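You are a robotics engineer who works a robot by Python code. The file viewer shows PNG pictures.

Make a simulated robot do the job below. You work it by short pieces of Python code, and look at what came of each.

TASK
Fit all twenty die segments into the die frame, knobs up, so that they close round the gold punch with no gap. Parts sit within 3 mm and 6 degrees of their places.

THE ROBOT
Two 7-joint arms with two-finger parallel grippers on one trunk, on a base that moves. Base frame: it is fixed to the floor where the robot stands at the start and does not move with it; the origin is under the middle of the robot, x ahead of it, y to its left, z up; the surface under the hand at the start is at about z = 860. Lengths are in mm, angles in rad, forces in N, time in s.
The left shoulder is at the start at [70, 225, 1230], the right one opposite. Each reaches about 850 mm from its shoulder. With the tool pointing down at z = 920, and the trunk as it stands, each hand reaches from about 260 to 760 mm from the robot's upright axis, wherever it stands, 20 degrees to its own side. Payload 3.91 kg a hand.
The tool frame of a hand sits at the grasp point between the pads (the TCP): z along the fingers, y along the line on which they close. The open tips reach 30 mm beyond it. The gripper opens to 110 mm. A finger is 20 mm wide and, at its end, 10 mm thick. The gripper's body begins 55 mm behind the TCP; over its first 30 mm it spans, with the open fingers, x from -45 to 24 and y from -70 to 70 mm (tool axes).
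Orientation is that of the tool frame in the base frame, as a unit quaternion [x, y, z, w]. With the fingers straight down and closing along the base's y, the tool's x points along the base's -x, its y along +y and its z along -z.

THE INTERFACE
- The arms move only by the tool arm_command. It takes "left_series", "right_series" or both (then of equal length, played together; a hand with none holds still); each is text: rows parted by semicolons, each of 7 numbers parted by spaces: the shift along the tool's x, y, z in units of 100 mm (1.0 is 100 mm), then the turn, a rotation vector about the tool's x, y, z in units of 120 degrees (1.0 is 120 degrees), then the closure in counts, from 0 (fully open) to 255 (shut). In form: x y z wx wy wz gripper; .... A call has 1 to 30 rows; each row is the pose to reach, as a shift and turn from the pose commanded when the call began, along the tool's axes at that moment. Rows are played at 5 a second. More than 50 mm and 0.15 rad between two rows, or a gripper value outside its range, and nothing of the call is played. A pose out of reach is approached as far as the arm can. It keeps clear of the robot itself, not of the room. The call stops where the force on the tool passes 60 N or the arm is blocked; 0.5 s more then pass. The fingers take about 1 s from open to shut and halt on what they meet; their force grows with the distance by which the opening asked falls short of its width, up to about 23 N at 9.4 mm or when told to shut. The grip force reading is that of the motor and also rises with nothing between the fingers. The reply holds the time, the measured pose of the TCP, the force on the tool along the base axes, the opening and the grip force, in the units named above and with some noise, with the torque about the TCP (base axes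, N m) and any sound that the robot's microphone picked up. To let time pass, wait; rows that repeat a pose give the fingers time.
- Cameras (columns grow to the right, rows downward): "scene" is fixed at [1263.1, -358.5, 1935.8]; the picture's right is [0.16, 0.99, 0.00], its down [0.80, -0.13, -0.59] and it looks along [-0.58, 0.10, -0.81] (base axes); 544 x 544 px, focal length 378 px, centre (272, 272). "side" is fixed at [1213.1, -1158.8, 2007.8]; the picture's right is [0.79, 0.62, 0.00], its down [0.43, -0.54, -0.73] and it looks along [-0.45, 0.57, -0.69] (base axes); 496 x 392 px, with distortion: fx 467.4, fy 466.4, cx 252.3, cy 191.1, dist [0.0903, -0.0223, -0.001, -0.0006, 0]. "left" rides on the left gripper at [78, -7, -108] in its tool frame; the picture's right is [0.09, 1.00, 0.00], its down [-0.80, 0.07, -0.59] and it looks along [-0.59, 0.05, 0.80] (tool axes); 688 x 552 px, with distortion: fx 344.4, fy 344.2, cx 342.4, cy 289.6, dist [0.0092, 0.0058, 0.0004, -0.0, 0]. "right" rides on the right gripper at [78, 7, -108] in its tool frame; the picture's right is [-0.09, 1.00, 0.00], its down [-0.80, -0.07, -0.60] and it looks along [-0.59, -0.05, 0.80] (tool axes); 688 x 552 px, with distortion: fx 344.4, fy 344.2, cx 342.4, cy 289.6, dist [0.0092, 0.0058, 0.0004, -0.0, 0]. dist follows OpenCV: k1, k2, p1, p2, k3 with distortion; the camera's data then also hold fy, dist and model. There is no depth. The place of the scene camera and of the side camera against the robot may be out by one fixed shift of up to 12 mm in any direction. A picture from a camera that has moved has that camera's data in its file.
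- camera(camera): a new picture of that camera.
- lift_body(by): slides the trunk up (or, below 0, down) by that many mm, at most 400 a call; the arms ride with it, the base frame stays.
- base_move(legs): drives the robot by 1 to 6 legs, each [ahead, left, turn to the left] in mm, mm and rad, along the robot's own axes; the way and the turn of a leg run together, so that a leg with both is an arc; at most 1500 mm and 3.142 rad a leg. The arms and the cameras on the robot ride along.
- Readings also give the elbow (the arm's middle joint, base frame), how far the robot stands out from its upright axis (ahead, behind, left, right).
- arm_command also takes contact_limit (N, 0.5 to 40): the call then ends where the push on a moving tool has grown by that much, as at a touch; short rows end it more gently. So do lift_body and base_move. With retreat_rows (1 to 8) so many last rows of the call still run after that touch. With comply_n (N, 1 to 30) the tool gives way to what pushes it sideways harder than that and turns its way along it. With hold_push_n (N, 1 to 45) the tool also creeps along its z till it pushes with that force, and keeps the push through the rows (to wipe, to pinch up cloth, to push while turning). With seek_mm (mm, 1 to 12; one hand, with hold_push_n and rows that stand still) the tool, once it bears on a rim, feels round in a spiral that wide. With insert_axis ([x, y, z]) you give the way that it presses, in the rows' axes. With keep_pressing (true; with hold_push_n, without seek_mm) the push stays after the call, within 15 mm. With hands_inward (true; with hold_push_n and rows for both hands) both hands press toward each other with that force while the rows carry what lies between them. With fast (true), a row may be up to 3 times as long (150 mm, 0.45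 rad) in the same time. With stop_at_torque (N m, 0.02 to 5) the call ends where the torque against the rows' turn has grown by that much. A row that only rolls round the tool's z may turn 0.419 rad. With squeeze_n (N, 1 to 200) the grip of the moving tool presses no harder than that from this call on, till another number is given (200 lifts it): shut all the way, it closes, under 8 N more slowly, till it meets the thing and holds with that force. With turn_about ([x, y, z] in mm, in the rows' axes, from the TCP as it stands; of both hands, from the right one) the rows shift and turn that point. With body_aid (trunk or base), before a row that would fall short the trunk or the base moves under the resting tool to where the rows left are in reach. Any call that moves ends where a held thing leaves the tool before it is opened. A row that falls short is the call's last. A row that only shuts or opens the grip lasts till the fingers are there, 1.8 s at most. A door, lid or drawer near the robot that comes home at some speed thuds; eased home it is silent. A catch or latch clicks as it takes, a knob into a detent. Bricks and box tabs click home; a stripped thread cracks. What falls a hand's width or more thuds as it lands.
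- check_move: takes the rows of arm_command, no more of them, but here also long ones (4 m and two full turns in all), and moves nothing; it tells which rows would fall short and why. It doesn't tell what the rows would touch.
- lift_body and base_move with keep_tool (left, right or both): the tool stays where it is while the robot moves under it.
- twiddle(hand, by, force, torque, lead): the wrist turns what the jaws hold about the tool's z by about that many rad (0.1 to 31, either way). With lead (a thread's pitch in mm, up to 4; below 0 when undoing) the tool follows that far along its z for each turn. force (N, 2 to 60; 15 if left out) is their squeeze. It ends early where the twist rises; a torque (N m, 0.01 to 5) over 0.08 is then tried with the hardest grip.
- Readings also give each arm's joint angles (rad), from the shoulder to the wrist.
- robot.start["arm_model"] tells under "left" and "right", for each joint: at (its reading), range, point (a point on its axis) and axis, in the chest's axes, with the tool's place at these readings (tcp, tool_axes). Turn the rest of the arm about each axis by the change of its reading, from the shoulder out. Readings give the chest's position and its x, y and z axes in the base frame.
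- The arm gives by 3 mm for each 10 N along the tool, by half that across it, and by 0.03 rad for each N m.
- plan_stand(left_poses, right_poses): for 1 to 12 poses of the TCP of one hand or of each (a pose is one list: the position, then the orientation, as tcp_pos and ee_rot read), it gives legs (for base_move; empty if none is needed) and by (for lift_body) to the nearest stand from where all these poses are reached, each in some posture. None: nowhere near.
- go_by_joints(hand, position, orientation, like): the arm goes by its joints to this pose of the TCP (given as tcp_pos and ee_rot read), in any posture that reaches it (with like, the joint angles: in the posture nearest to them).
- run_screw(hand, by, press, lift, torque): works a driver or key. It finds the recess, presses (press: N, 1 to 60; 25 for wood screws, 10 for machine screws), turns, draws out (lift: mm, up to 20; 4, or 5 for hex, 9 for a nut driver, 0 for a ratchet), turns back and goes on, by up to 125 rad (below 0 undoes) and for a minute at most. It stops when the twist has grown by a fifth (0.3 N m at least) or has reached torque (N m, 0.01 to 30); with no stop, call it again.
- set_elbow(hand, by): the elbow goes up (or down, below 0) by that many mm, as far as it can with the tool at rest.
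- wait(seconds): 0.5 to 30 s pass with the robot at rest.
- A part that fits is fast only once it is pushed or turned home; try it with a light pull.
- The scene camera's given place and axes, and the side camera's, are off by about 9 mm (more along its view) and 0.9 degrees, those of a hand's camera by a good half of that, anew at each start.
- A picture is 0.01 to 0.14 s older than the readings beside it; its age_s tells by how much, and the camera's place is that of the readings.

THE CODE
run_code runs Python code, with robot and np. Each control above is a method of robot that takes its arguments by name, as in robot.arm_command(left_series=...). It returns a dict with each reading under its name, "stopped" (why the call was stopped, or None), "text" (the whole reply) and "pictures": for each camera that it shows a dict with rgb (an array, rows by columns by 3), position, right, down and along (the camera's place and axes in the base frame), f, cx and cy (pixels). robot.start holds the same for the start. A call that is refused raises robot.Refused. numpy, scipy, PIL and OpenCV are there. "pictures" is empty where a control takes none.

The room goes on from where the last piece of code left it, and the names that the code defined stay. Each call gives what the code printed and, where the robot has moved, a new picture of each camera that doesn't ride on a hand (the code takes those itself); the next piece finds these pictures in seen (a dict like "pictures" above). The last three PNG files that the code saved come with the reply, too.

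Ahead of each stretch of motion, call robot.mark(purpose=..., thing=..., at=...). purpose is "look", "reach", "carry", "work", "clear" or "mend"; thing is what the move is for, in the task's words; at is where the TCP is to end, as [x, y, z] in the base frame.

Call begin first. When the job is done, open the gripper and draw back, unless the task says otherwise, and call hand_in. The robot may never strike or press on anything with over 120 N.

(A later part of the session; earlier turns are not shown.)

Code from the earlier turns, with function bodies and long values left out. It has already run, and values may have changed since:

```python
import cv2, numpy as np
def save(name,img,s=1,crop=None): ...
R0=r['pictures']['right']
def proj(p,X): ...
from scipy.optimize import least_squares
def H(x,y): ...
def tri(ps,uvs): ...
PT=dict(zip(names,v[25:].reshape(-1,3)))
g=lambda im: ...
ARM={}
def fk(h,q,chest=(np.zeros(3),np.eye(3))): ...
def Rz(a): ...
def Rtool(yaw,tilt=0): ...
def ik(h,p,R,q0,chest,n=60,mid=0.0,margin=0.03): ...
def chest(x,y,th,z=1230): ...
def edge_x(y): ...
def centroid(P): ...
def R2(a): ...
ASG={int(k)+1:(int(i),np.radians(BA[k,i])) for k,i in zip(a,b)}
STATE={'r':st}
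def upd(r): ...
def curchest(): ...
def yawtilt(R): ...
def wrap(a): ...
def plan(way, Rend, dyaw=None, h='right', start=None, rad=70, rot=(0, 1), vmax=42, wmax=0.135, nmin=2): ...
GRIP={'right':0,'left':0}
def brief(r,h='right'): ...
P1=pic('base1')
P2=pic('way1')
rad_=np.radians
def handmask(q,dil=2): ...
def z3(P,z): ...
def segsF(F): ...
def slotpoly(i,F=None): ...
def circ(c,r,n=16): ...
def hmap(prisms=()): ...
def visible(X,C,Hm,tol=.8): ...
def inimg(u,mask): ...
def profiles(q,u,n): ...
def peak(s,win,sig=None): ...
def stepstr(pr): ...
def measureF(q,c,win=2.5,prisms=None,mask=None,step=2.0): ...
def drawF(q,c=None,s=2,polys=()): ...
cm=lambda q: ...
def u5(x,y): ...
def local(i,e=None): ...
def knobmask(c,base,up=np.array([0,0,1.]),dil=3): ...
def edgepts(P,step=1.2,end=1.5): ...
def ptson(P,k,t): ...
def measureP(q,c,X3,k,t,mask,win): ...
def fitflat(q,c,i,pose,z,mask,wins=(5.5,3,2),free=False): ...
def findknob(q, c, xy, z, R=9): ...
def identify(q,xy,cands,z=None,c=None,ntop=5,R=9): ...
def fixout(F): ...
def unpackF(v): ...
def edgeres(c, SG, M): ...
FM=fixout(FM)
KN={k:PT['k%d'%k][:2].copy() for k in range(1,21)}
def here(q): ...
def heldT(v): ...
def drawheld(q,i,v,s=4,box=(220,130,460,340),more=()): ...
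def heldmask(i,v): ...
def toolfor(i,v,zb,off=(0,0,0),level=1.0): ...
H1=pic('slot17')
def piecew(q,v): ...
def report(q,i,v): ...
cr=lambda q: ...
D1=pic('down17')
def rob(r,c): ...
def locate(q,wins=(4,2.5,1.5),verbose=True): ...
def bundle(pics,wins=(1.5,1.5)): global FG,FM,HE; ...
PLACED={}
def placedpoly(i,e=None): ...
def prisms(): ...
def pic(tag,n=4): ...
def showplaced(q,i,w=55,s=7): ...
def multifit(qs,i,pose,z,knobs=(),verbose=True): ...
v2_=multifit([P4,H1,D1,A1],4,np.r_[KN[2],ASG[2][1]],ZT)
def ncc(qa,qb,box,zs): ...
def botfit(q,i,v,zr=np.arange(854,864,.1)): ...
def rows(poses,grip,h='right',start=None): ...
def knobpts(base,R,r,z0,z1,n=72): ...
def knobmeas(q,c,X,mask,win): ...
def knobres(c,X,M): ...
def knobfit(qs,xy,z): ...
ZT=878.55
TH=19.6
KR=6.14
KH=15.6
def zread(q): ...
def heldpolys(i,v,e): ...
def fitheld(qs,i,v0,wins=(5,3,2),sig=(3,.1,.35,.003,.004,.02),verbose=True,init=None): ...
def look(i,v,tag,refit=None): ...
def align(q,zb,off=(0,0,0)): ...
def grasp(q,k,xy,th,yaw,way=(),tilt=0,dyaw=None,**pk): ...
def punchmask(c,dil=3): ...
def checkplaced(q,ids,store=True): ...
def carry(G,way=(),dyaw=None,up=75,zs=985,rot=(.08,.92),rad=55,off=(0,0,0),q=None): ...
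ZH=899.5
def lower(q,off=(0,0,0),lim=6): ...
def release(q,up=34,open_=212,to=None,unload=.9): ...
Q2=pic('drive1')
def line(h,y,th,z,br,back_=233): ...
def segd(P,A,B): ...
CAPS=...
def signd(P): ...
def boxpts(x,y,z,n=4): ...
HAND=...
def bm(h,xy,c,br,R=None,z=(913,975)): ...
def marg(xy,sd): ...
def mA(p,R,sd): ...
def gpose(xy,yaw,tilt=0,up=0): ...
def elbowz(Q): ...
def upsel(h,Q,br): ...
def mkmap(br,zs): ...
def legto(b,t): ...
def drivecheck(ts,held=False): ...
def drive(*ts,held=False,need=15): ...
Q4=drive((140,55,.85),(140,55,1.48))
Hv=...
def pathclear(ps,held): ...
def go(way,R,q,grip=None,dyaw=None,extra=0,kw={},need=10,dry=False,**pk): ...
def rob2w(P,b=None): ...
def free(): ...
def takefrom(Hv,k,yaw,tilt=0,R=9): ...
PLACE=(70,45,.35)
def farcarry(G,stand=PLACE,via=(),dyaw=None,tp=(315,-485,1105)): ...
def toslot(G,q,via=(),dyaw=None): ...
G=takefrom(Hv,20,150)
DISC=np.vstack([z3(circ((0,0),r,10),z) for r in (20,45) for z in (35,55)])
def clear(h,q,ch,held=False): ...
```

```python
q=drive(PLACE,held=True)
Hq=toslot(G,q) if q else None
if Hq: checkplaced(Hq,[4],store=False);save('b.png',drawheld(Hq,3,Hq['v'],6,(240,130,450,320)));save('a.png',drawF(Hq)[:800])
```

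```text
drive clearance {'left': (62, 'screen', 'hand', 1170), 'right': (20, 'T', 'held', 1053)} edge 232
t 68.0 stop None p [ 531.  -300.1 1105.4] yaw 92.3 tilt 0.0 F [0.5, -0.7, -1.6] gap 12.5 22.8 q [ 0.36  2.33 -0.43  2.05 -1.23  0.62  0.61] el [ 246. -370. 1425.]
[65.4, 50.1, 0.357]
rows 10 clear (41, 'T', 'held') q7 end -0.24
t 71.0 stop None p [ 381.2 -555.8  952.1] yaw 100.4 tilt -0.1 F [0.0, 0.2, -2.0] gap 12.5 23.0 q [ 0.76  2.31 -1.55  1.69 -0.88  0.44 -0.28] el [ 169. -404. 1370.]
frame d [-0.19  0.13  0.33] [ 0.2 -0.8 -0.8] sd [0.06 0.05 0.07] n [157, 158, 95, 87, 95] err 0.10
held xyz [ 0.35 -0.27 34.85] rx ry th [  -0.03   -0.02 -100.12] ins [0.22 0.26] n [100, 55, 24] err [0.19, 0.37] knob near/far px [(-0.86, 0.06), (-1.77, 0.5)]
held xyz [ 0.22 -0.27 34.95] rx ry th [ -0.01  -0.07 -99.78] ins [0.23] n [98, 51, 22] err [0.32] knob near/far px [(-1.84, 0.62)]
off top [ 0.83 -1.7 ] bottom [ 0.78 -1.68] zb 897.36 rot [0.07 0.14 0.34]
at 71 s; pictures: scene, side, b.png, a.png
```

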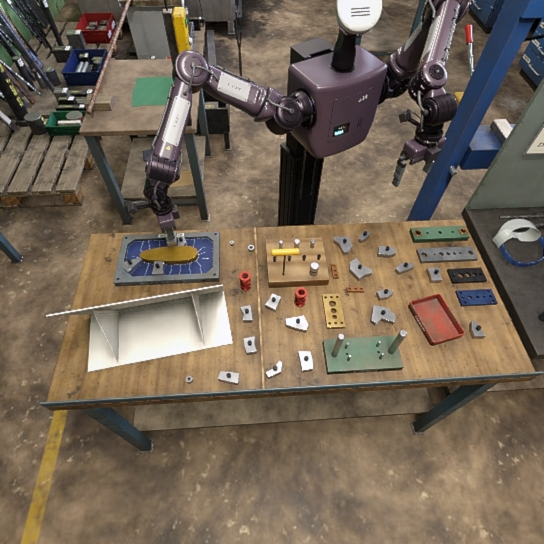

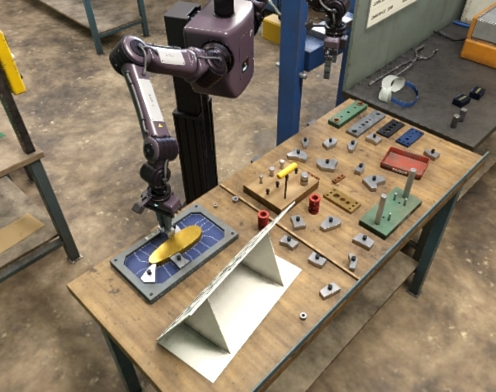

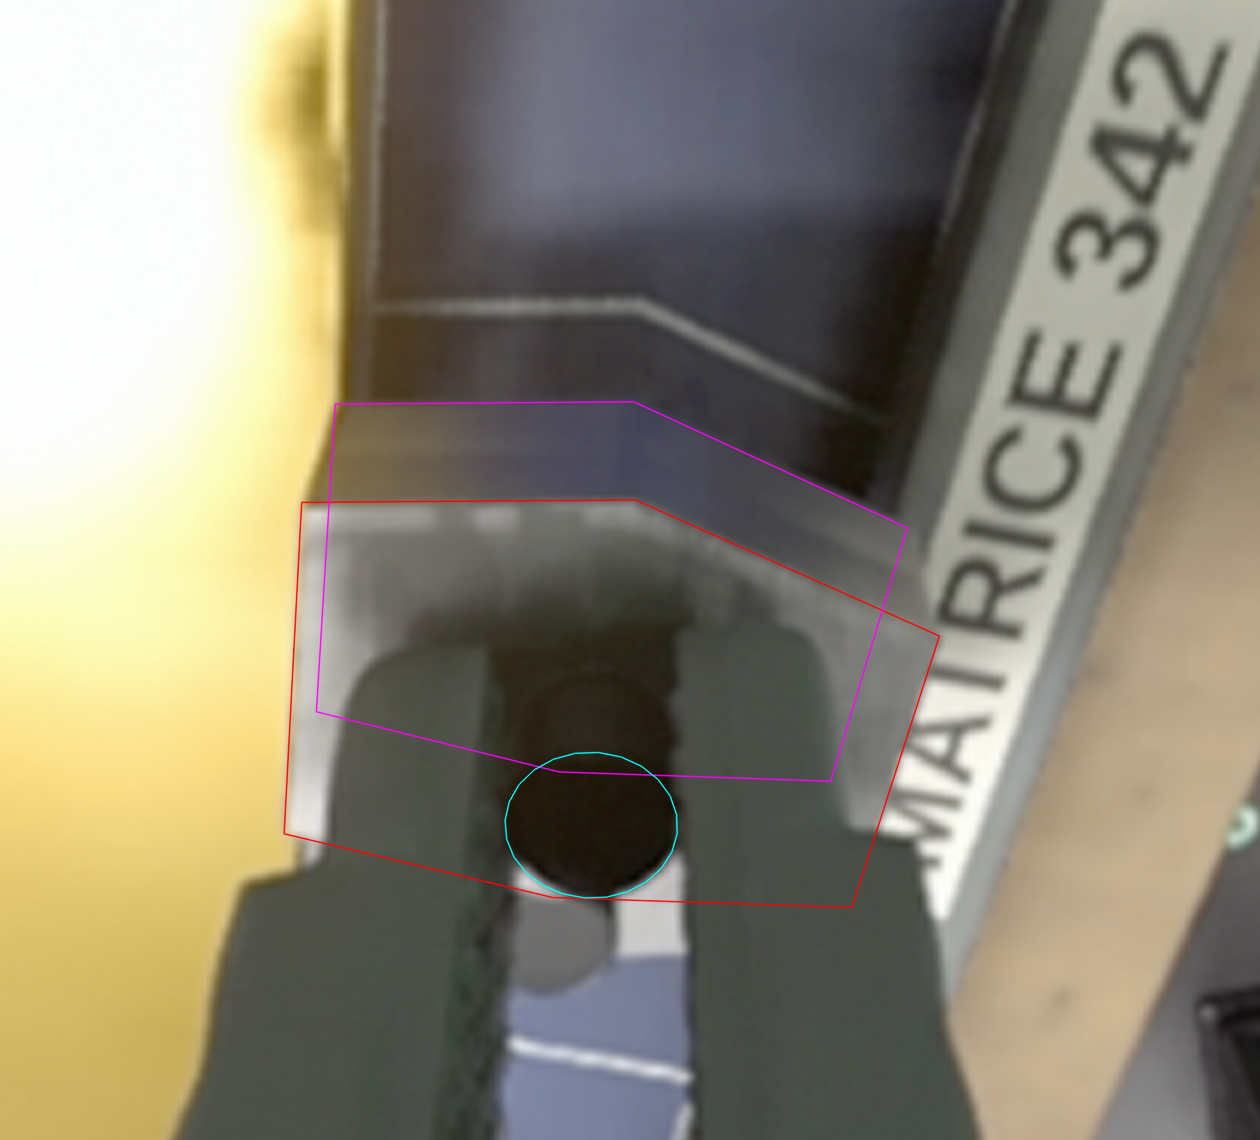

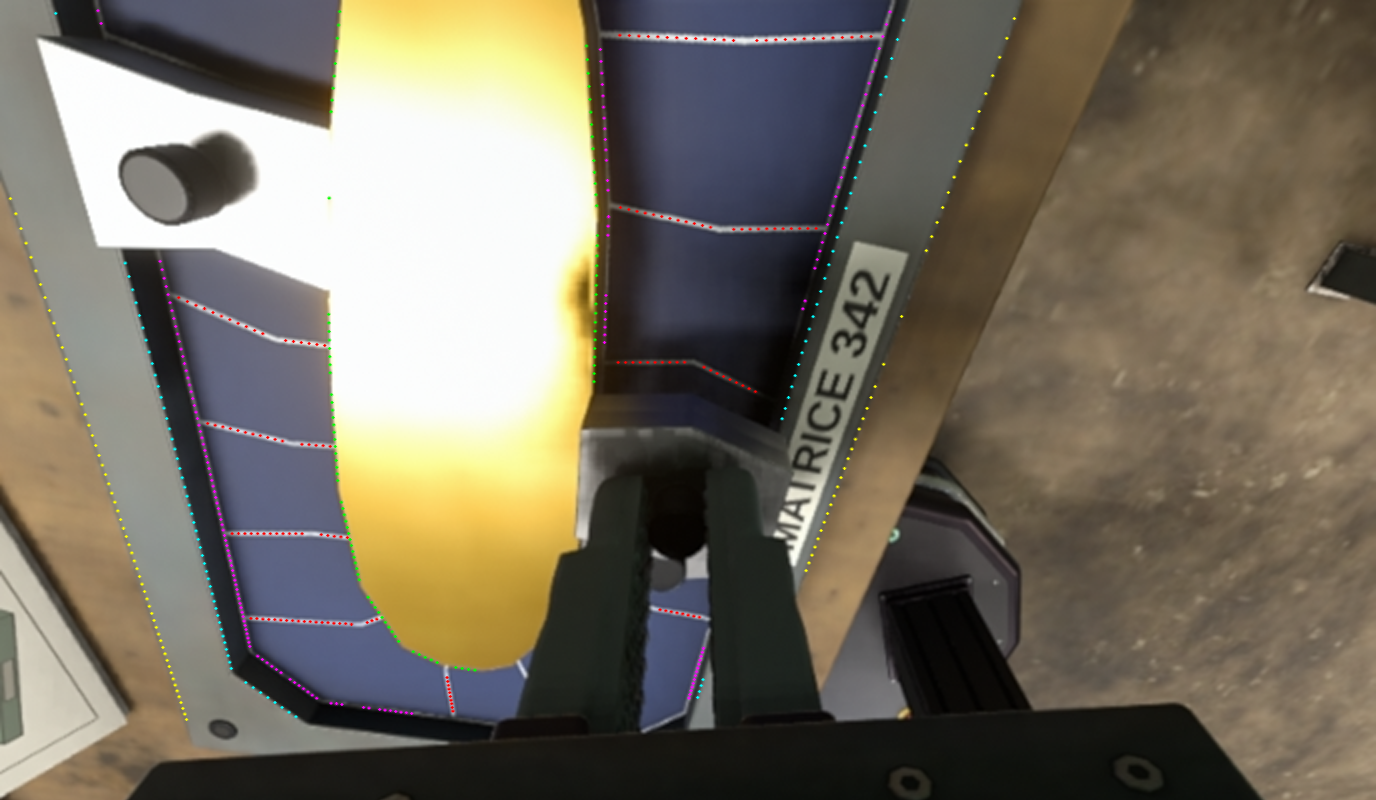

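```python
from scipy.optimize import minimize
def gaps(i,o):
    P=slotpoly(i);c=centroid(P);n=len(P);e=np.roll(P,-1,0)-P;N=np.c_[e[:,1],-e[:,0]]*np.sign(np.sum(P[:,0]*np.roll(P[:,1],-1)-P[:,1]*np.roll(P[:,0],-1)));N/=np.linalg.norm(N,axis=1)[:,None]
    dsp=lambda o,c,X:np.array(o[:2])+o[2]*np.array([-(X-c)[1],(X-c)[0]]);out=[]
    for k in range(n):
        j=(i-1)%20 if k<2 else (i+1)%20 if k in(n-3,n-2) else 'punch' if k==n-1 else 'rim'
        for X in (P[k],P[(k+1)%n]):
            g0={'punch':.85,'rim':1.05}.get(j,1.0)-dsp(o,c,X)@N[k]
            if j in PLACED: g0+=dsp(PLACED[j],centroid(slotpoly(j)),X)@N[k]
            out.append((j,g0))
    return out
def offsets(i):
    def f(a,entry):
        o=(a[0],a[1],a[2]/25);gs=np.array([g_+(0 if j in PLACED or isinstance(j,str) else .25) for j,g_ in gaps(i,o) if not entry or j in PLACED or j=='punch'])
        return np.log(np.exp(-gs*5).sum())/5+(.42 if entry else .05)*(a[0]**2+a[1]**2)+.6*a[2]**2
    oe,of=[minimize(f,np.zeros(3),args=(e,)).x/[1,1,25] for e in(True,False)]
    for nm,o in(('entry',oe),('final',of)):
        d={}
        for j,g_ in gaps(i,o): d[j]=min(d.get(j,9),round(float(g_),2))
        print(nm,o[:2].round(2),np.degrees(o[2]).round(2),{j:v for j,v in d.items() if j in PLACED or isinstance(j,str)})
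    return oe,of
def lower(q,oe=None,of=None,lim=5,end=-.35):
    i,v=q['slot'],q['v'];zf=FM['Z'][0];zb=q['rep'][1]
    if oe is None: oe,of=offsets(i)
    zs=[zb-.4]+([zb-1.2] if zb<898.5 else [])+[z for z in (905,901,897,893.5,890,887.5,885,881.5,877,zf+2.5,zf+.6,zf+end) if z<zb-1.8]
    w=lambda z:np.clip((z-884.9)/(887.6-884.9),0,1)
    r=upd(robot.arm_command(right_series=rows([toolfor(i,v,z,w(z)*np.array(oe)+(1-w(z))*np.array(of)) for z in zs],255,start=here(q)),contact_limit=lim));brief(r)
    D=look(i,v,'down%d'%i);B,zb,w=D['rep'];c=cm(D);P,Rw=piecew(D,v);d=P-c['position'];Pf=P+d*(zf+TH-P[2])/d[2]
    D['offf']=Pf[:2]-centroid(slotpoly(i));D['of']=of;D['seated']=abs(zb-zf)<1.7;print('if on the floor: off',D['offf'].round(2),'dz %.2f'%(zb-zf),D['seated']);return D
Dq=lower(Hq)
if Dq['seated'] and np.linalg.norm(Dq['offf']-Dq['of'][:2])<.8:
    Aq=release(Dq);save('a.png',np.hstack([showplaced(Aq,3),cv2.resize(g(Aq['rgb'][110:330,230:450]),(770,770),interpolation=cv2.INTER_CUBIC)]))
else: save('a.png',drawheld(Dq,3,Dq['v'],7,(260,170,430,310)))
```

```text
entry [-0.58 -0.61] -0.03 {'rim': 0.53, 4: 1.44, 'punch': 1.39}
final [-0.1  -0.19] -0.05 {'rim': 0.96, 4: 1.0, 'punch': 0.93}
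t 73.5 stop None p [ 381.  -555.1  926.1] yaw 99.9 tilt 0.1 F [-2.3, -0.3, -2.0] gap 12.5 22.3 q [ 0.79  2.27 -1.62  1.68 -0.83  0.4  -0.26] el [ 176. -412. 1358.]
frame d [-0.05 -0.25  0.39] [ 0.1  0.4 -0.1] sd [0.04 0.04 0.07] n [121, 112, 88, 70, 63] err 0.11
off top [ 0.34 -0.6 ] bottom [ 0.39 -0.6 ] zb 871.38 rot [-0.01 -0.15 -0.22]
if on the floor: off [ 0.33 -0.36] dz 0.42 True
t 75.5 stop None p [ 381.4 -554.4  961.2] yaw 99.9 tilt 0.1 F [1.2, 0.2, 0.4] gap 18.4 0.0 q [ 0.75  2.33 -1.53  1.7  -0.89  0.45 -0.27] el [ 169. -403. 1371.]
frame d [-0.34  0.44 -0.05] [-0.4  0.  -0.2] sd [0.06 0.06 0.07] n [142, 182, 105, 105, 101] err 0.11
placed 3 knob [ 0.18 -1.11] n 68 e 0.18 | outline [ 0.03 -0.83] turn 0.12 err 0.09 vis 0.59
placed 4 knob [ 0.36 -0.38] n 51 e 0.29 | outline [ 0.81 -0.05] turn -0.09 err 0.10 vis 0.22
at 75 s; pictures: scene, side, a.png
```

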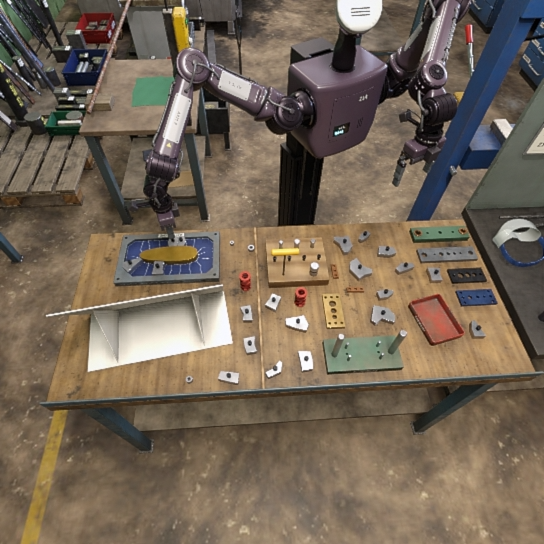

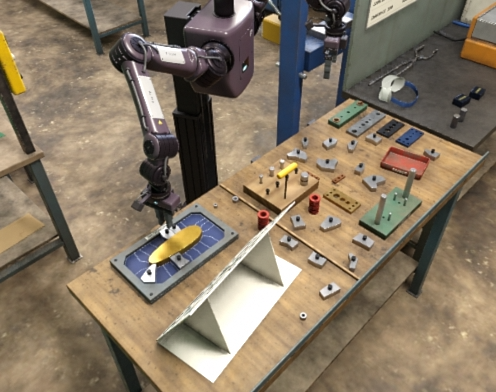

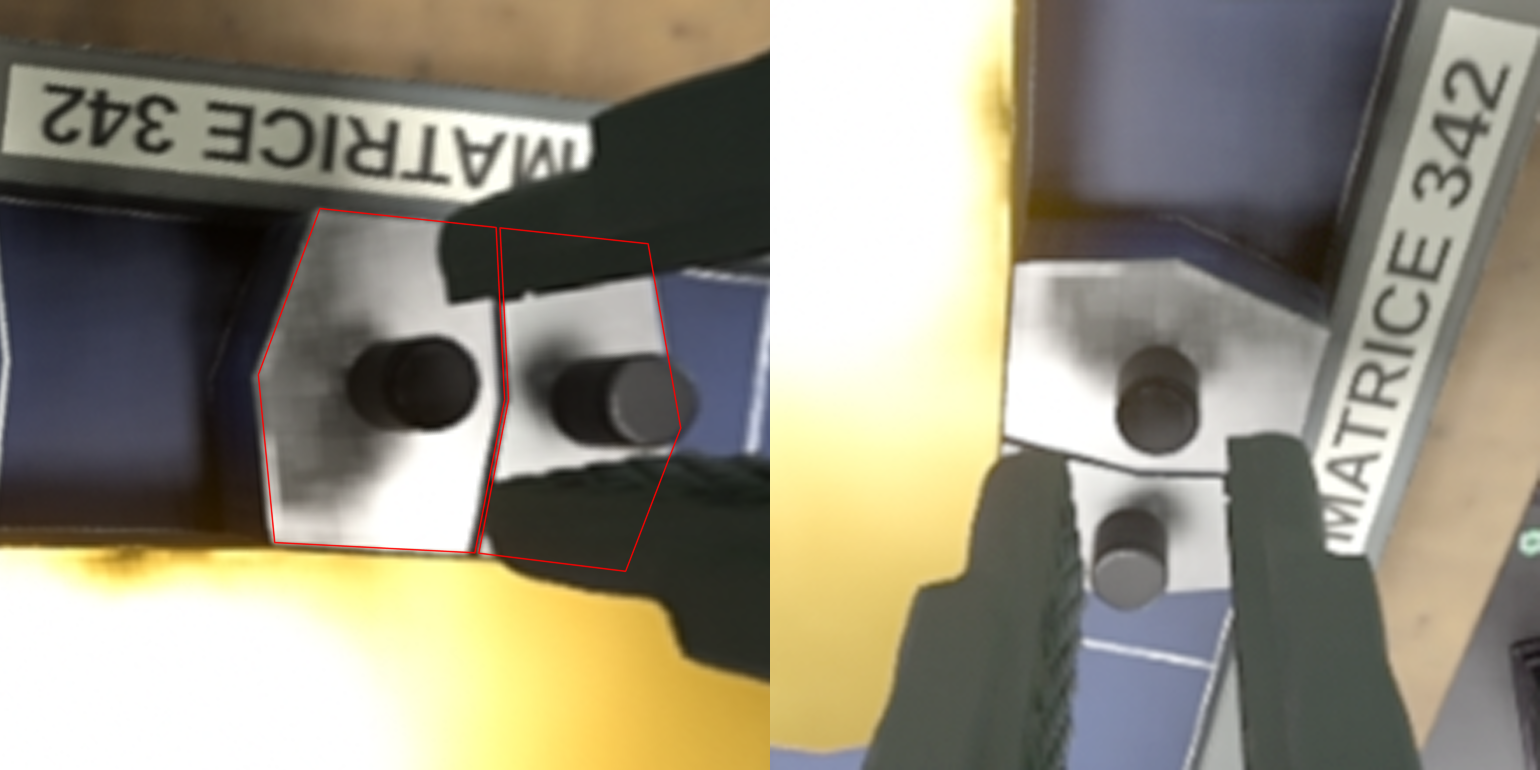

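```python
PLACED[3]=np.array([.2,-.7,0]);PLACED[4]=np.array([.1,-.12,-.002]);OBS={j:[PLACED[j][:2].copy()]*2 for j in PLACED}
_cp=checkplaced
def checkplaced(q,ids,store=True):
    c=cm(q);zt=FM['Z'][0]+TH;m0=handmask(q,2)|(q['held'] if 'held' in q else False);km={j:knobmask(c,np.r_[centroid(slotpoly(j))+PLACED[j][:2],zt],dil=2) for j in PLACED};res={}
    for i in ids:
        c0=centroid(slotpoly(i));xy=c0+PLACED[i][:2];m=m0.copy()
        for j in PLACED:
            if j!=i and np.linalg.norm(centroid(slotpoly(j))-c['position'][:2])<np.linalg.norm(c0-c['position'][:2]): m|=km[j]
        mk=lambda xy:knobpts(np.r_[xy,zt],np.eye(3),KR,.35,KH)
        if not inimg(proj(c,mk(xy)),np.zeros_like(m)).all(): continue
        for win in (3,2,1.5):
            M=knobmeas(q,c,mk(xy),m,win)
            if len(M[0])<25:break
            s=least_squares(lambda a:np.r_[rob(knobres(c,knobpts(np.r_[a[:2],zt],np.eye(3),KR+a[2],.35,KH),M),.4),a[2]/.1],np.r_[xy,0]);xy=s.x[:2]
        if len(M[0])<25:continue
        m=m0|punchmask(c)
        for j in km: m|=km[j]
        v,err,fr=fitflat(q,c,i,np.r_[xy,PLACED[i][2]],zt,m,(1.5,1.2));res[i]=(xy-c0,len(M[0]),v,err,fr)
        if store and len(M[0])>55:
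            o=xy-c0 if not(fr>.55 and err<.25) else (xy+v[:2])/2-c0
            OBS.setdefault(i,[PLACED[i][:2].copy()]).append(o);PLACED[i]=np.r_[np.mean(OBS[i][-4:],0),PLACED[i][2] if not(fr>.55 and err<.25) else (PLACED[i][2]+v[2])/2]
        print('placed',i,'knob',(xy-c0).round(2),'n',len(M[0]),'| outline',(v[:2]-c0).round(2),'turn %.2f err %.2f vis %.2f'%(np.degrees(v[2]),err,fr),'->',PLACED[i][:2].round(2))
    return res
def outto(Aq,k,stand,yaw,tp=(380,-470,1088),dyaw=None):
    p,R=here(Aq);b=STATE['r']['robot x, y, heading'];robot.mark(purpose='reach',thing='die segment',at=[*KN[k].round(1).tolist(),913])
    tot=wrap(rad_(yaw)-yawtilt(R)[0]) if dyaw is None else rad_(dyaw);arm=tot-(stand[2]-b[2]);w=rob2w(tp);d=w[:2]-p[:2];d/=np.linalg.norm(d)
    r=go([np.r_[p[:2]+d*15,p[2]+60],np.r_[w[:2]-d*110,w[2]],w],Rtool(yawtilt(R)[0]+arm*.7),Aq,grip=186,dyaw=arm*.7,rot=(.05,1),rad=90)
    if r is None:return
    pic('raised',1);q=drive(stand)
    if q is None:return
    return pic('see%d'%k)
def getit(q,k,yaw,tilt=0,way=(),hz=975):
    u=proj(cm(q),np.r_[KN[k],ZT+8][None]);a=None
    if inimg(u,handmask(q,14))[0] and 25<u[0,0]<663 and u[0,1]>25:
        a=identify(q,KN[k],free(),R=7)
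        if a['slot']==ASG[k][0] and a['err']<.25 and a['alt']>.33 and abs(wrap(a['pose'][2]-ASG[k][1]))<.12:
            KN[k]=a['pose'][:2].copy();ASG[k]=(a['slot'],a['pose'][2]);return grasp(q,k,KN[k],ASG[k][1],yaw,way=list(way)+[gpose(KN[k],yaw,tilt,70)[0]],tilt=tilt,rad=60,rot=(0,.8))
    p,R=gpose(KN[k],yaw,tilt,hz-914)
    if go(list(way)+[p+[0,0,35],p],R,q,grip=186,rad=60,rot=(0,.9)) is None:return
    return takefrom(pic('hover%d'%k),k,yaw,tilt)
q=outto(Aq,16,(80,50,1.25),105)
G=getit(q,16,105) if q else None
if q: save('a.png',q['rgb'],2)
if G: save('b.png',drawheld(G,G['slot'],G['v'],5,(260,160,440,320)))
```

```text
rows 12 clear (25, 'T', 'hand') q7 end 1.07
t 79.1 stop None p [ 586.1 -257.8 1087.2] yaw 67.6 tilt 0.0 F [-0.3, 0.5, 0.2] gap 35.5 0.1 q [ 0.02  2.22 -0.13  1.91 -1.23  0.57  1.14] el [ 310. -362. 1411.]
drive clearance {'left': (82, 'screen', 'hand', 1170), 'right': (25, 'T', 'hand', 1058)} edge 292
t 81.9 stop None p [ 642.3  261.5 1087.3] yaw 119.1 tilt 0.2 F [0.6, 0.1, -0.8] gap 29.4 0.1 q [ 0.02  2.22 -0.13  1.92 -1.24  0.57  1.14] el [ 552.  -17. 1412.]
[82.7, 44.1, 1.256]
knob [652.  311.5] [(2, 353, 0.1, 3.6), (11, 173, 0.47, 2.6), (11, 358, 0.53, 2.3), (2, 174, 0.79, 2.3), (10, 351, 1.01, 2.1)] inset 0.27 err 0.10 vis 1.00 knob local [ 0.4 -0.1]
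rows 7 clear (238, 'post2', 'hand') q7 end 1.49
t 85.0 stop None p [651.1 309.4 912.9] yaw 105.1 tilt 0.1 F [1.0, 0.4, 0.0] gap 12.5 23.6 q [-0.68  2.1   0.14  1.74 -0.91  0.3   1.49] el [ 598.   66. 1337.]
prior [ 0.   -0.2  34.62] [   0.     -0.13 -111.59]
held xyz [ 0.83 -0.15 34.63] rx ry th [  -0.02   -0.13 -111.95] ins [0.28] n [131, 59, 31] err [0.27] knob near/far px [(-1.0, 0.1)]
at 85 s; pictures: scene, side, a.png, b.png
```

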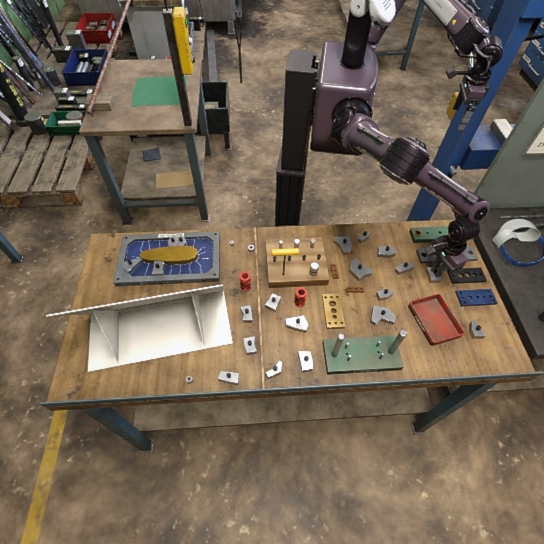

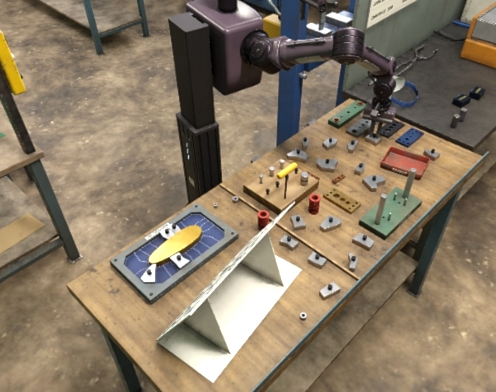

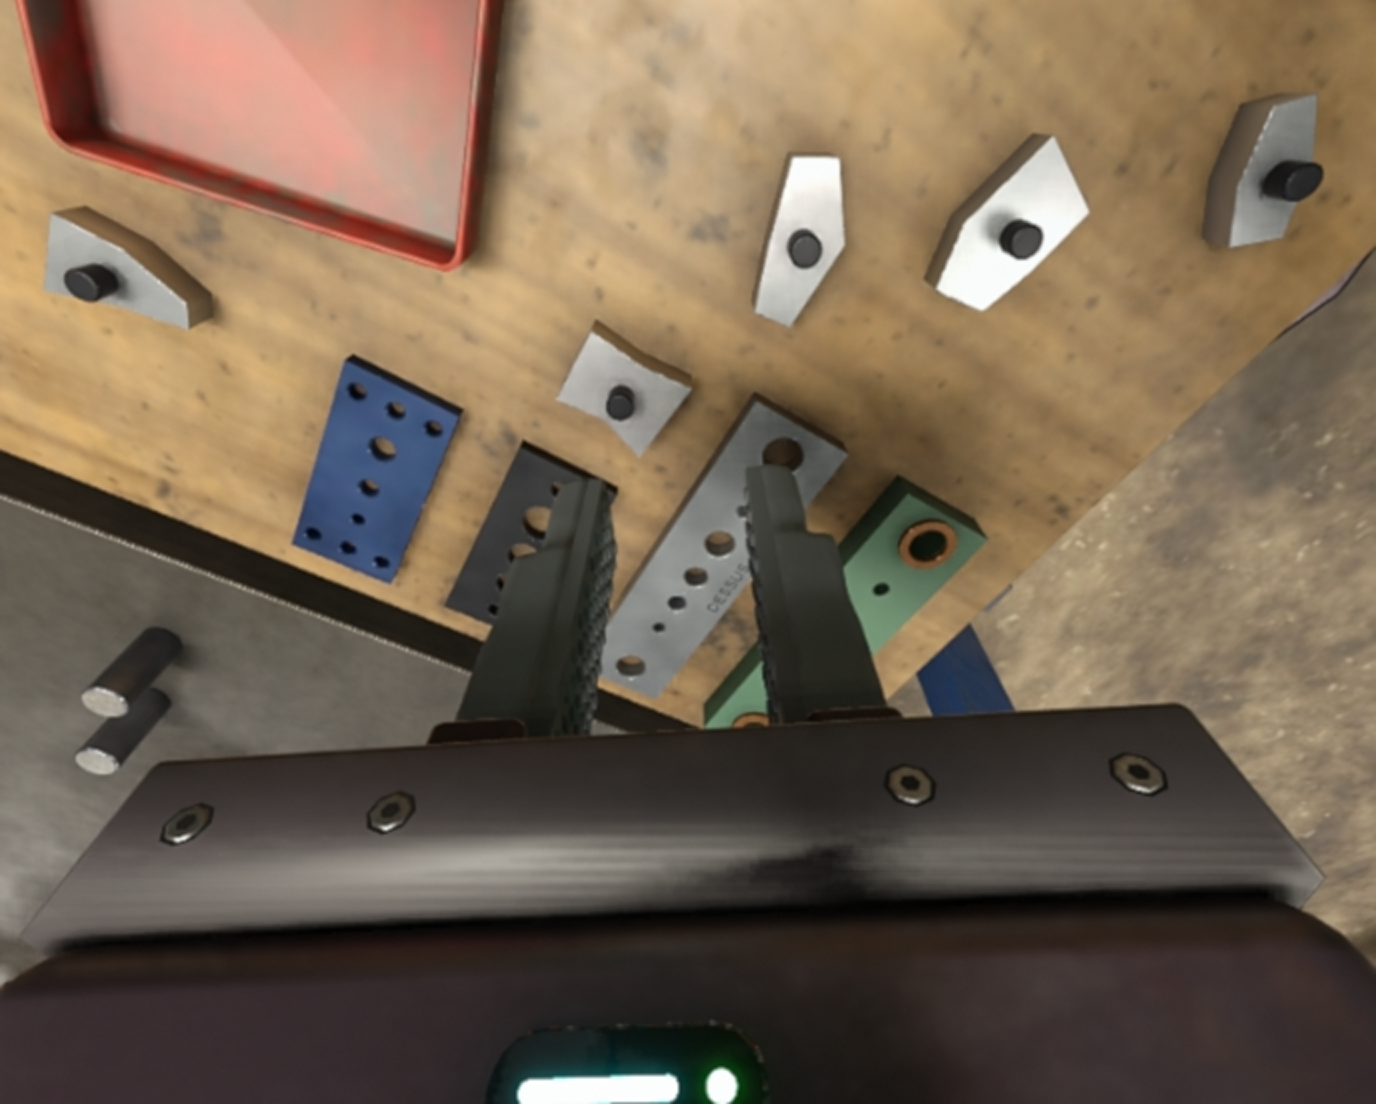

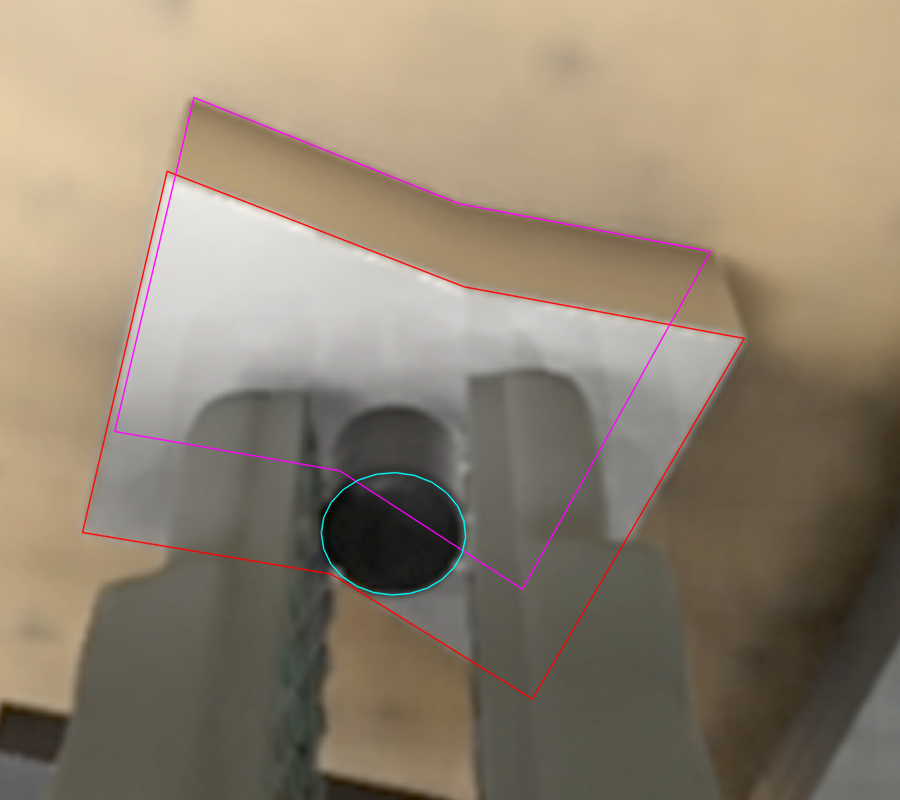

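```python
q16=q;KN[14]=KN[14]+[1,6];data=[]
for k in (15,14,12,19):
    a=identify(q16,KN[k],free());print('  k',k,'was',ASG[k][0],round(np.degrees(ASG[k][1])));ASG[k]=(a['slot'],a['pose'][2]);KN[k]=a['pose'][:2].copy();data.append((q16,KN[k],ZT))
data+=[(Hv,KN[20],ZT),(q16,KN[16],ZT),(H1,v2_[:2],877.9),(D1,v2_[:2],877.9),(P2,KN[3],878.8)]
def knobpts2(base,R,rs,rh,zh,z1,n=72):
    ring=z3(circ((0,0),1,n),0)@R.T;return np.vstack([base+ring*rs+R[:,2]*.3,base+ring*rh+R[:,2]*zh,base+ring*rh+R[:,2]*z1])
for qq,xy,z in data:
    c=cm(qq);v=np.array([5.8,6.14,15.6]);mk=lambda v:knobpts2(np.r_[xy,z],np.eye(3),v[0],v[1],12,v[2])
    for win in (2.5,1.5):
        M=knobmeas(qq,c,mk(v),handmask(qq,1),win);s=least_squares(lambda v:rob(knobres(c,mk(v),M),.4),v);v=s.x
    print(qq['tag'],v.round(2),np.abs(s.fun).mean().round(2))
Hq=farcarry(G,tp=(370,-465,1108))
if Hq: checkplaced(Hq,[3,4,14,17]);save('b.png',drawheld(Hq,Hq['slot'],Hq['v'],6,(240,130,450,320)))
```

```text
knob [607.2 220.8] [(0, 278, 0.08, 4.7), (15, 118, 0.73, 3.1), (15, 293, 0.75, 2.4), (8, 193, 1.0, 2.3), (18, 2, 1.01, 2.5)] inset 0.40 err 0.08 vis 1.00 knob local [0.2 0. ]
  k 15 was 0 278
knob [530.1 183.2] [(10, 251, 0.09, 5.0), (1, 72, 0.71, 3.9), (10, 71, 0.87, 3.2), (1, 248, 0.99, 3.2), (2, 253, 1.11, 2.9)] inset 0.33 err 0.08 vis 1.00 knob local [0.  0.2]
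  k 14 was 10 252
knob [450. 127.] [(13, 314, 0.14, 3.2), (8, 41, 0.57, 2.3), (13, 127, 0.7, 2.1), (5, 320, 0.96, 1.9), (12, 153, 1.1, 1.7)] inset 0.27 err 0.13 vis 0.85 knob local [-0.1 -0.3]
  k 12 was 13 314
knob [869.2 352.8] [(18, 87, 0.13, 3.4), (8, 261, 0.55, 2.3), (5, 177, 0.87, 1.8), (0, 3, 1.02, 1.8), (0, 348, 1.07, 1.9)] inset 0.23 err 0.12 vis 0.88 knob local [ 0.1 -0.2]
  k 19 was 18 88
see16 [ 5.36  6.23 15.15] 0.1
see16 [ 4.73  6.1  15.33] 0.16
see16 [ 4.49  6.09 15.8 ] 0.29
see16 [ 3.63  6.18 15.65] 0.25
hover20 [ 5.07  6.14 15.59] 0.21
see16 [ 4.73  6.29 14.69] 0.15
slot17 [ 5.83  6.17 16.02] 0.2
down17 [ 5.82  6.23 15.86] 0.24
way1 [ 3.48  6.12 15.74] 0.14
rows 7 clear (241, 'post2', 'hand') q7 end 0.89
t 86.9 stop None p [ 640.9  249.6 1108.8] yaw 131.5 tilt 0.0 F [-0.2, 0.6, -3.3] gap 12.5 23.7 q [ 0.1   2.27 -0.17  1.93 -1.25  0.62  0.9 ] el [ 540.  -29. 1421.]
drive clearance {'left': (86, 'screen', 'hand', 1169), 'right': (22, 'T', 'held', 1055)} edge 289
t 89.7 stop None p [ 576.5 -264.6 1108.9] yaw 80.0 tilt -0.1 F [-0.3, 0.2, -3.5] gap 12.5 23.2 q [ 0.1   2.27 -0.17  1.93 -1.25  0.62  0.9 ] el [ 294. -359. 1423.]
[71.8, 44.4, 0.355]
rows 12 clear (19, 'T', 'held') q7 end -0.48
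t 92.5 stop None p [ 376.7 -587.   952.4] yaw 111.8 tilt 0.0 F [-0.4, 0.4, -3.3] gap 12.5 22.9 q [ 0.64  2.28 -1.58  1.59 -0.76  0.54 -0.48] el [ 197. -402. 1374.]
frame d [ 0.24 -0.87 -0.39] [ 0.1 -0.  -0.1] sd [0.06 0.05 0.07] n [172, 142, 124, 87, 107] err 0.11
held xyz [ 0.84 -0.16 34.7 ] rx ry th [  -0.05   -0.16 -111.93] ins [0.3  0.41] n [130, 59, 32] err [0.3, 0.59] knob near/far px [(-1.09, -0.03), (-1.59, 0.37)]
held xyz [ 0.93 -0.24 34.69] rx ry th [  -0.04   -0.16 -111.93] ins [0.4] n [130, 46, 22] err [0.66] knob near/far px [(-1.44, 0.23)]
off top [-0.28  0.77] bottom [-0.3  0.8] zb 897.93 rot [ 0.09  0.05 -0.16]
placed 14 knob [0.06 0.6 ] n 81 | outline [0.25 0.65] turn -0.13 err 0.11 vis 0.80 -> [0.12 0.6 ]
at 92 s; pictures: scene, side, b.png
```

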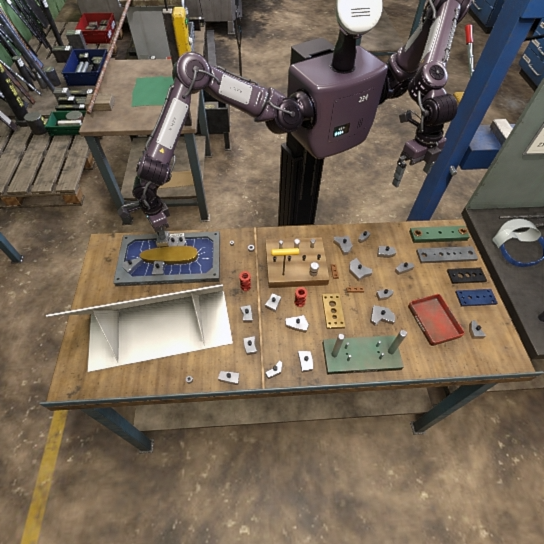

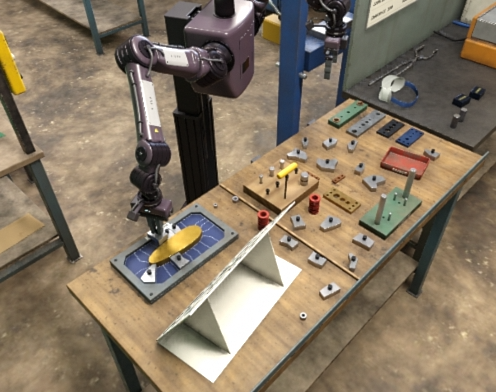

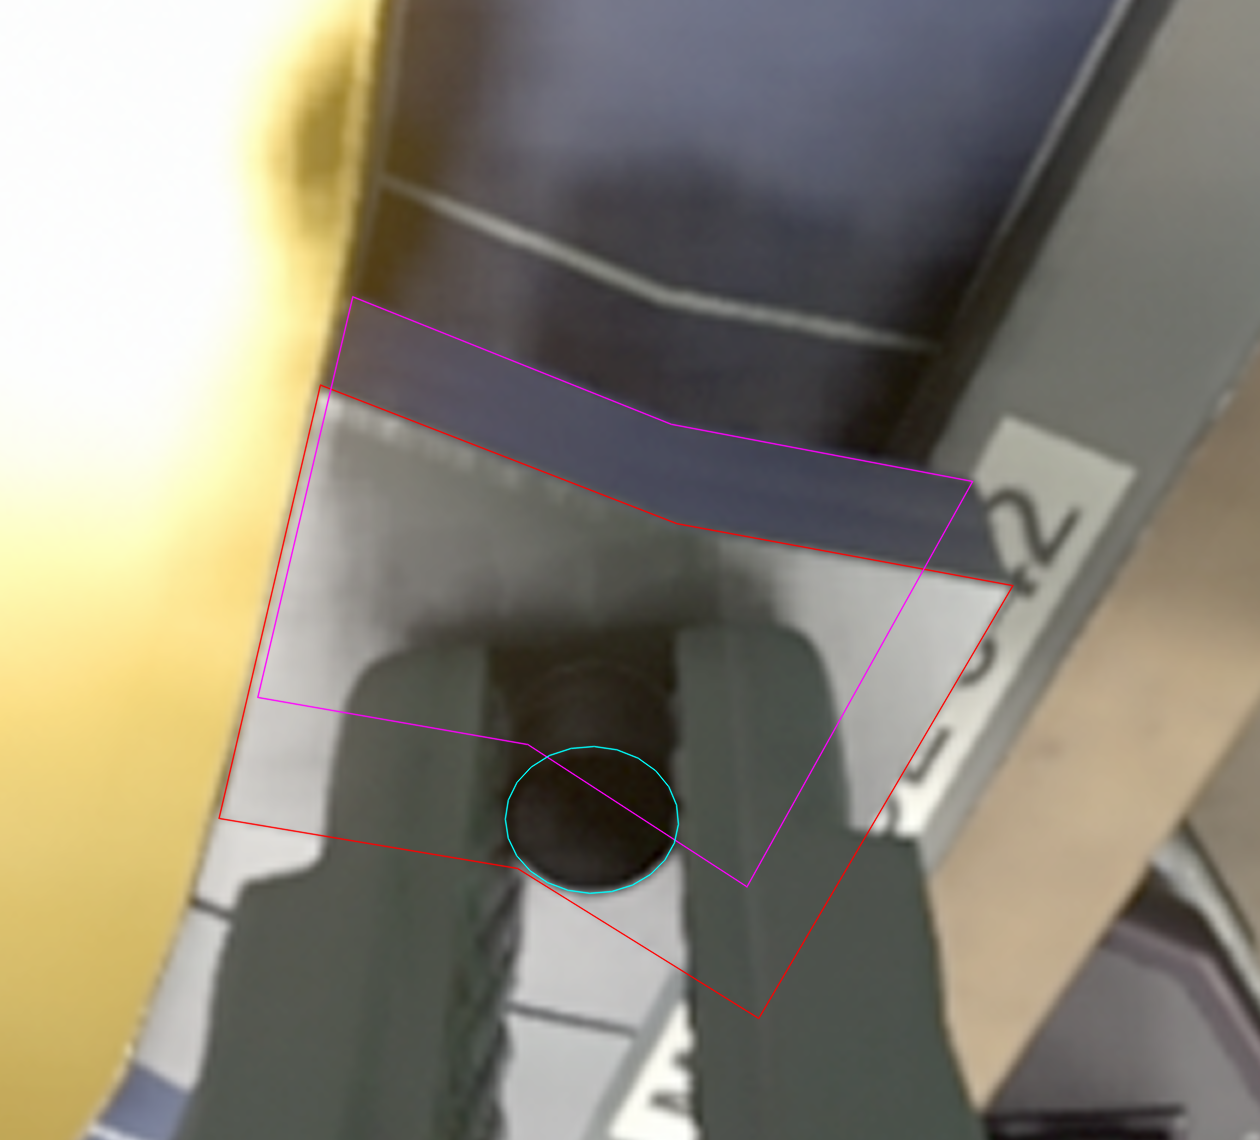

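```python
_km=knobmeas
def knobmeas(q,c,X,mask,win):
    M=_km(q,c,X,mask,win);n=len(X)//2;h=(M[0]>=n)*(1-M[2])+(M[1]>=n)*M[2];k=h>.62
    return [a[k] for a in M]
import inspect
def offsets(i):
    def f(a,entry):
        o=(a[0],a[1],a[2]/25);gs=np.array([g_ for j,g_ in gaps(i,o) if not entry or j in PLACED or j=='punch'])
        return np.log(np.exp(-gs*5).sum())/5+(.42 if entry else .05)*(a[0]**2+a[1]**2)+.6*a[2]**2
    oe,of=[minimize(f,np.zeros(3),args=(e,)).x/[1,1,25] for e in(True,False)]
    for nm,o in(('entry',oe),('final',of)):
        d={}
        for j,g_ in gaps(i,o): d[j]=min(d.get(j,9),round(float(g_),2))
        print(nm,o[:2].round(2),np.degrees(o[2]).round(2),{j:v for j,v in d.items() if j in PLACED or isinstance(j,str)})
    return oe,of
def checkplaced(q,ids,store=True):
    c=cm(q);zt=FM['Z'][0]+TH;m0=handmask(q,2)|(q['held'] if 'held' in q else False);km={j:knobmask(c,np.r_[centroid(slotpoly(j))+PLACED[j][:2],zt],dil=2) for j in PLACED};res={}
    for i in ids:
        c0=centroid(slotpoly(i));xy=c0+PLACED[i][:2];m=m0.copy()
        mk=lambda xy:knobpts(np.r_[xy,zt],np.eye(3),KR,.35,KH)
        if not inimg(proj(c,mk(xy)),np.zeros_like(m)).all(): continue
        for j in PLACED:
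            if j!=i: m|=km[j]
        for win in (3,2,1.5):
            M=knobmeas(q,c,mk(xy),m,win)
            if len(M[0])<22:break
            s=least_squares(lambda a:np.r_[rob(knobres(c,knobpts(np.r_[a[:2],zt],np.eye(3),KR+a[2],.35,KH),M),.4),a[2]/.1],np.r_[xy,0]);xy=s.x[:2]
        if len(M[0])<22:continue
        m=m0|punchmask(c)
        for j in km: m|=km[j]
        v,err,fr=fitflat(q,c,i,np.r_[xy,PLACED[i][2]],zt,m,(1.5,1.2));res[i]=(xy-c0,len(M[0]),v,err,fr);good=fr>.55 and err<.25
        if store and len(M[0])>32 and np.abs(s.fun).mean()<.25:
            OBS.setdefault(i,[PLACED[i][:2].copy()]).append((xy+v[:2])/2-c0 if good else xy-c0);PLACED[i]=np.r_[np.mean(OBS[i][-4:],0),(PLACED[i][2]+v[2])/2 if good else PLACED[i][2]]
        print('placed',i,'knob',(xy-c0).round(2),'n',len(M[0]),'e %.2f'%np.abs(s.fun).mean(),'| outline',(v[:2]-c0).round(2),'turn %.2f err %.2f vis %.2f'%(np.degrees(v[2]),err,fr),'->',PLACED[i][:2].round(2))
    return res
checkplaced(Aq,[3,4],store=False)
Hq['v']=fitheld([G,Hq],2,G['v0'],wins=(3,2),init=Hq['v']);Hq['rep']=report(Hq,2,Hq['v'])
def finish(Hq,tol=.9,over=.4):
    i=Hq['slot'];oe,of=offsets(i);Dq=lower(Hq,oe,of+over*(of-oe)*[1,1,0]);Dq['of']=of
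    if Dq['seated'] and np.linalg.norm(Dq['offf']-of[:2])<tol:
        Aq=release(Dq);save('a.png',np.hstack([showplaced(Aq,i),cv2.resize(g(Aq['rgb'][110:330,230:450]),(770,770),interpolation=cv2.INTER_CUBIC)]));return Dq,Aq
    save('a.png',drawheld(Dq,i,Dq['v'],7,(250,150,440,310)));print('NOT RELEASED');return Dq,None
Dq,Aq=finish(Hq)
```

```text
placed 3 knob [ 0.17 -1.1 ] n 44 e 0.10 | outline [ 0.03 -0.83] turn 0.12 err 0.09 vis 0.59 -> [ 0.2 -0.7]
placed 4 knob [ 0.32 -0.33] n 32 e 0.25 | outline [ 0.81 -0.05] turn -0.10 err 0.10 vis 0.22 -> [ 0.1  -0.12]
held xyz [ 0.76 -0.16 34.77] rx ry th [  -0.05   -0.18 -111.91] ins [0.27 0.38] n [131, 59, 19] err [0.27, 0.57] knob near/far px [(nan, 0.04), (nan, 0.41)]
off top [-0.32  0.85] bottom [-0.34  0.88] zb 897.86 rot [ 0.11  0.06 -0.13]
entry [-0.37 -0.83] -0.14 {'rim': 0.71, 3: 1.08, 'punch': 1.17}
final [-0.13 -0.32] -0.06 {'rim': 0.93, 3: 0.59, 'punch': 0.96}
t 94.9 stop None p [ 376.8 -588.2  926.2] yaw 112.0 tilt -0.1 F [-1.8, -0.4, -3.7] gap 12.5 22.9 q [ 0.66  2.23 -1.63  1.56 -0.71  0.51 -0.47] el [ 202. -412. 1362.]
frame d [-0.54 -0.94  1.23] [ 0.3 -0.2  0.5] sd [0.04 0.04 0.06] n [137, 120, 99, 73, 52] err 0.13
off top [ 0.24 -0.11] bottom [ 0.27 -0.05] zb 871.18 rot [ 0.16 -0.08  0.12]
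if on the floor: off [0.21 0.01] dz 0.22 True
t 96.9 stop None p [ 377.3 -587.6  959.1] yaw 112.0 tilt -0.3 F [0.3, 0.0, 0.1] gap 18.6 0.0 q [ 0.62  2.29 -1.56  1.58 -0.76  0.56 -0.49] el [ 197. -401. 1381.]
frame d [ 1.06  1.05 -0.76] [-0.5 -0.6  0.2] sd [0.06 0.05 0.07] n [162, 157, 135, 98, 125] err 0.15
placed 2 knob [ 0.22 -0.72] n 44 e 0.06 | outline [-0.03 -0.53] turn -0.07 err 0.08 vis 0.55 -> [ 0.15 -0.3 ]
at 97 s; pictures: scene, side, a.png
```

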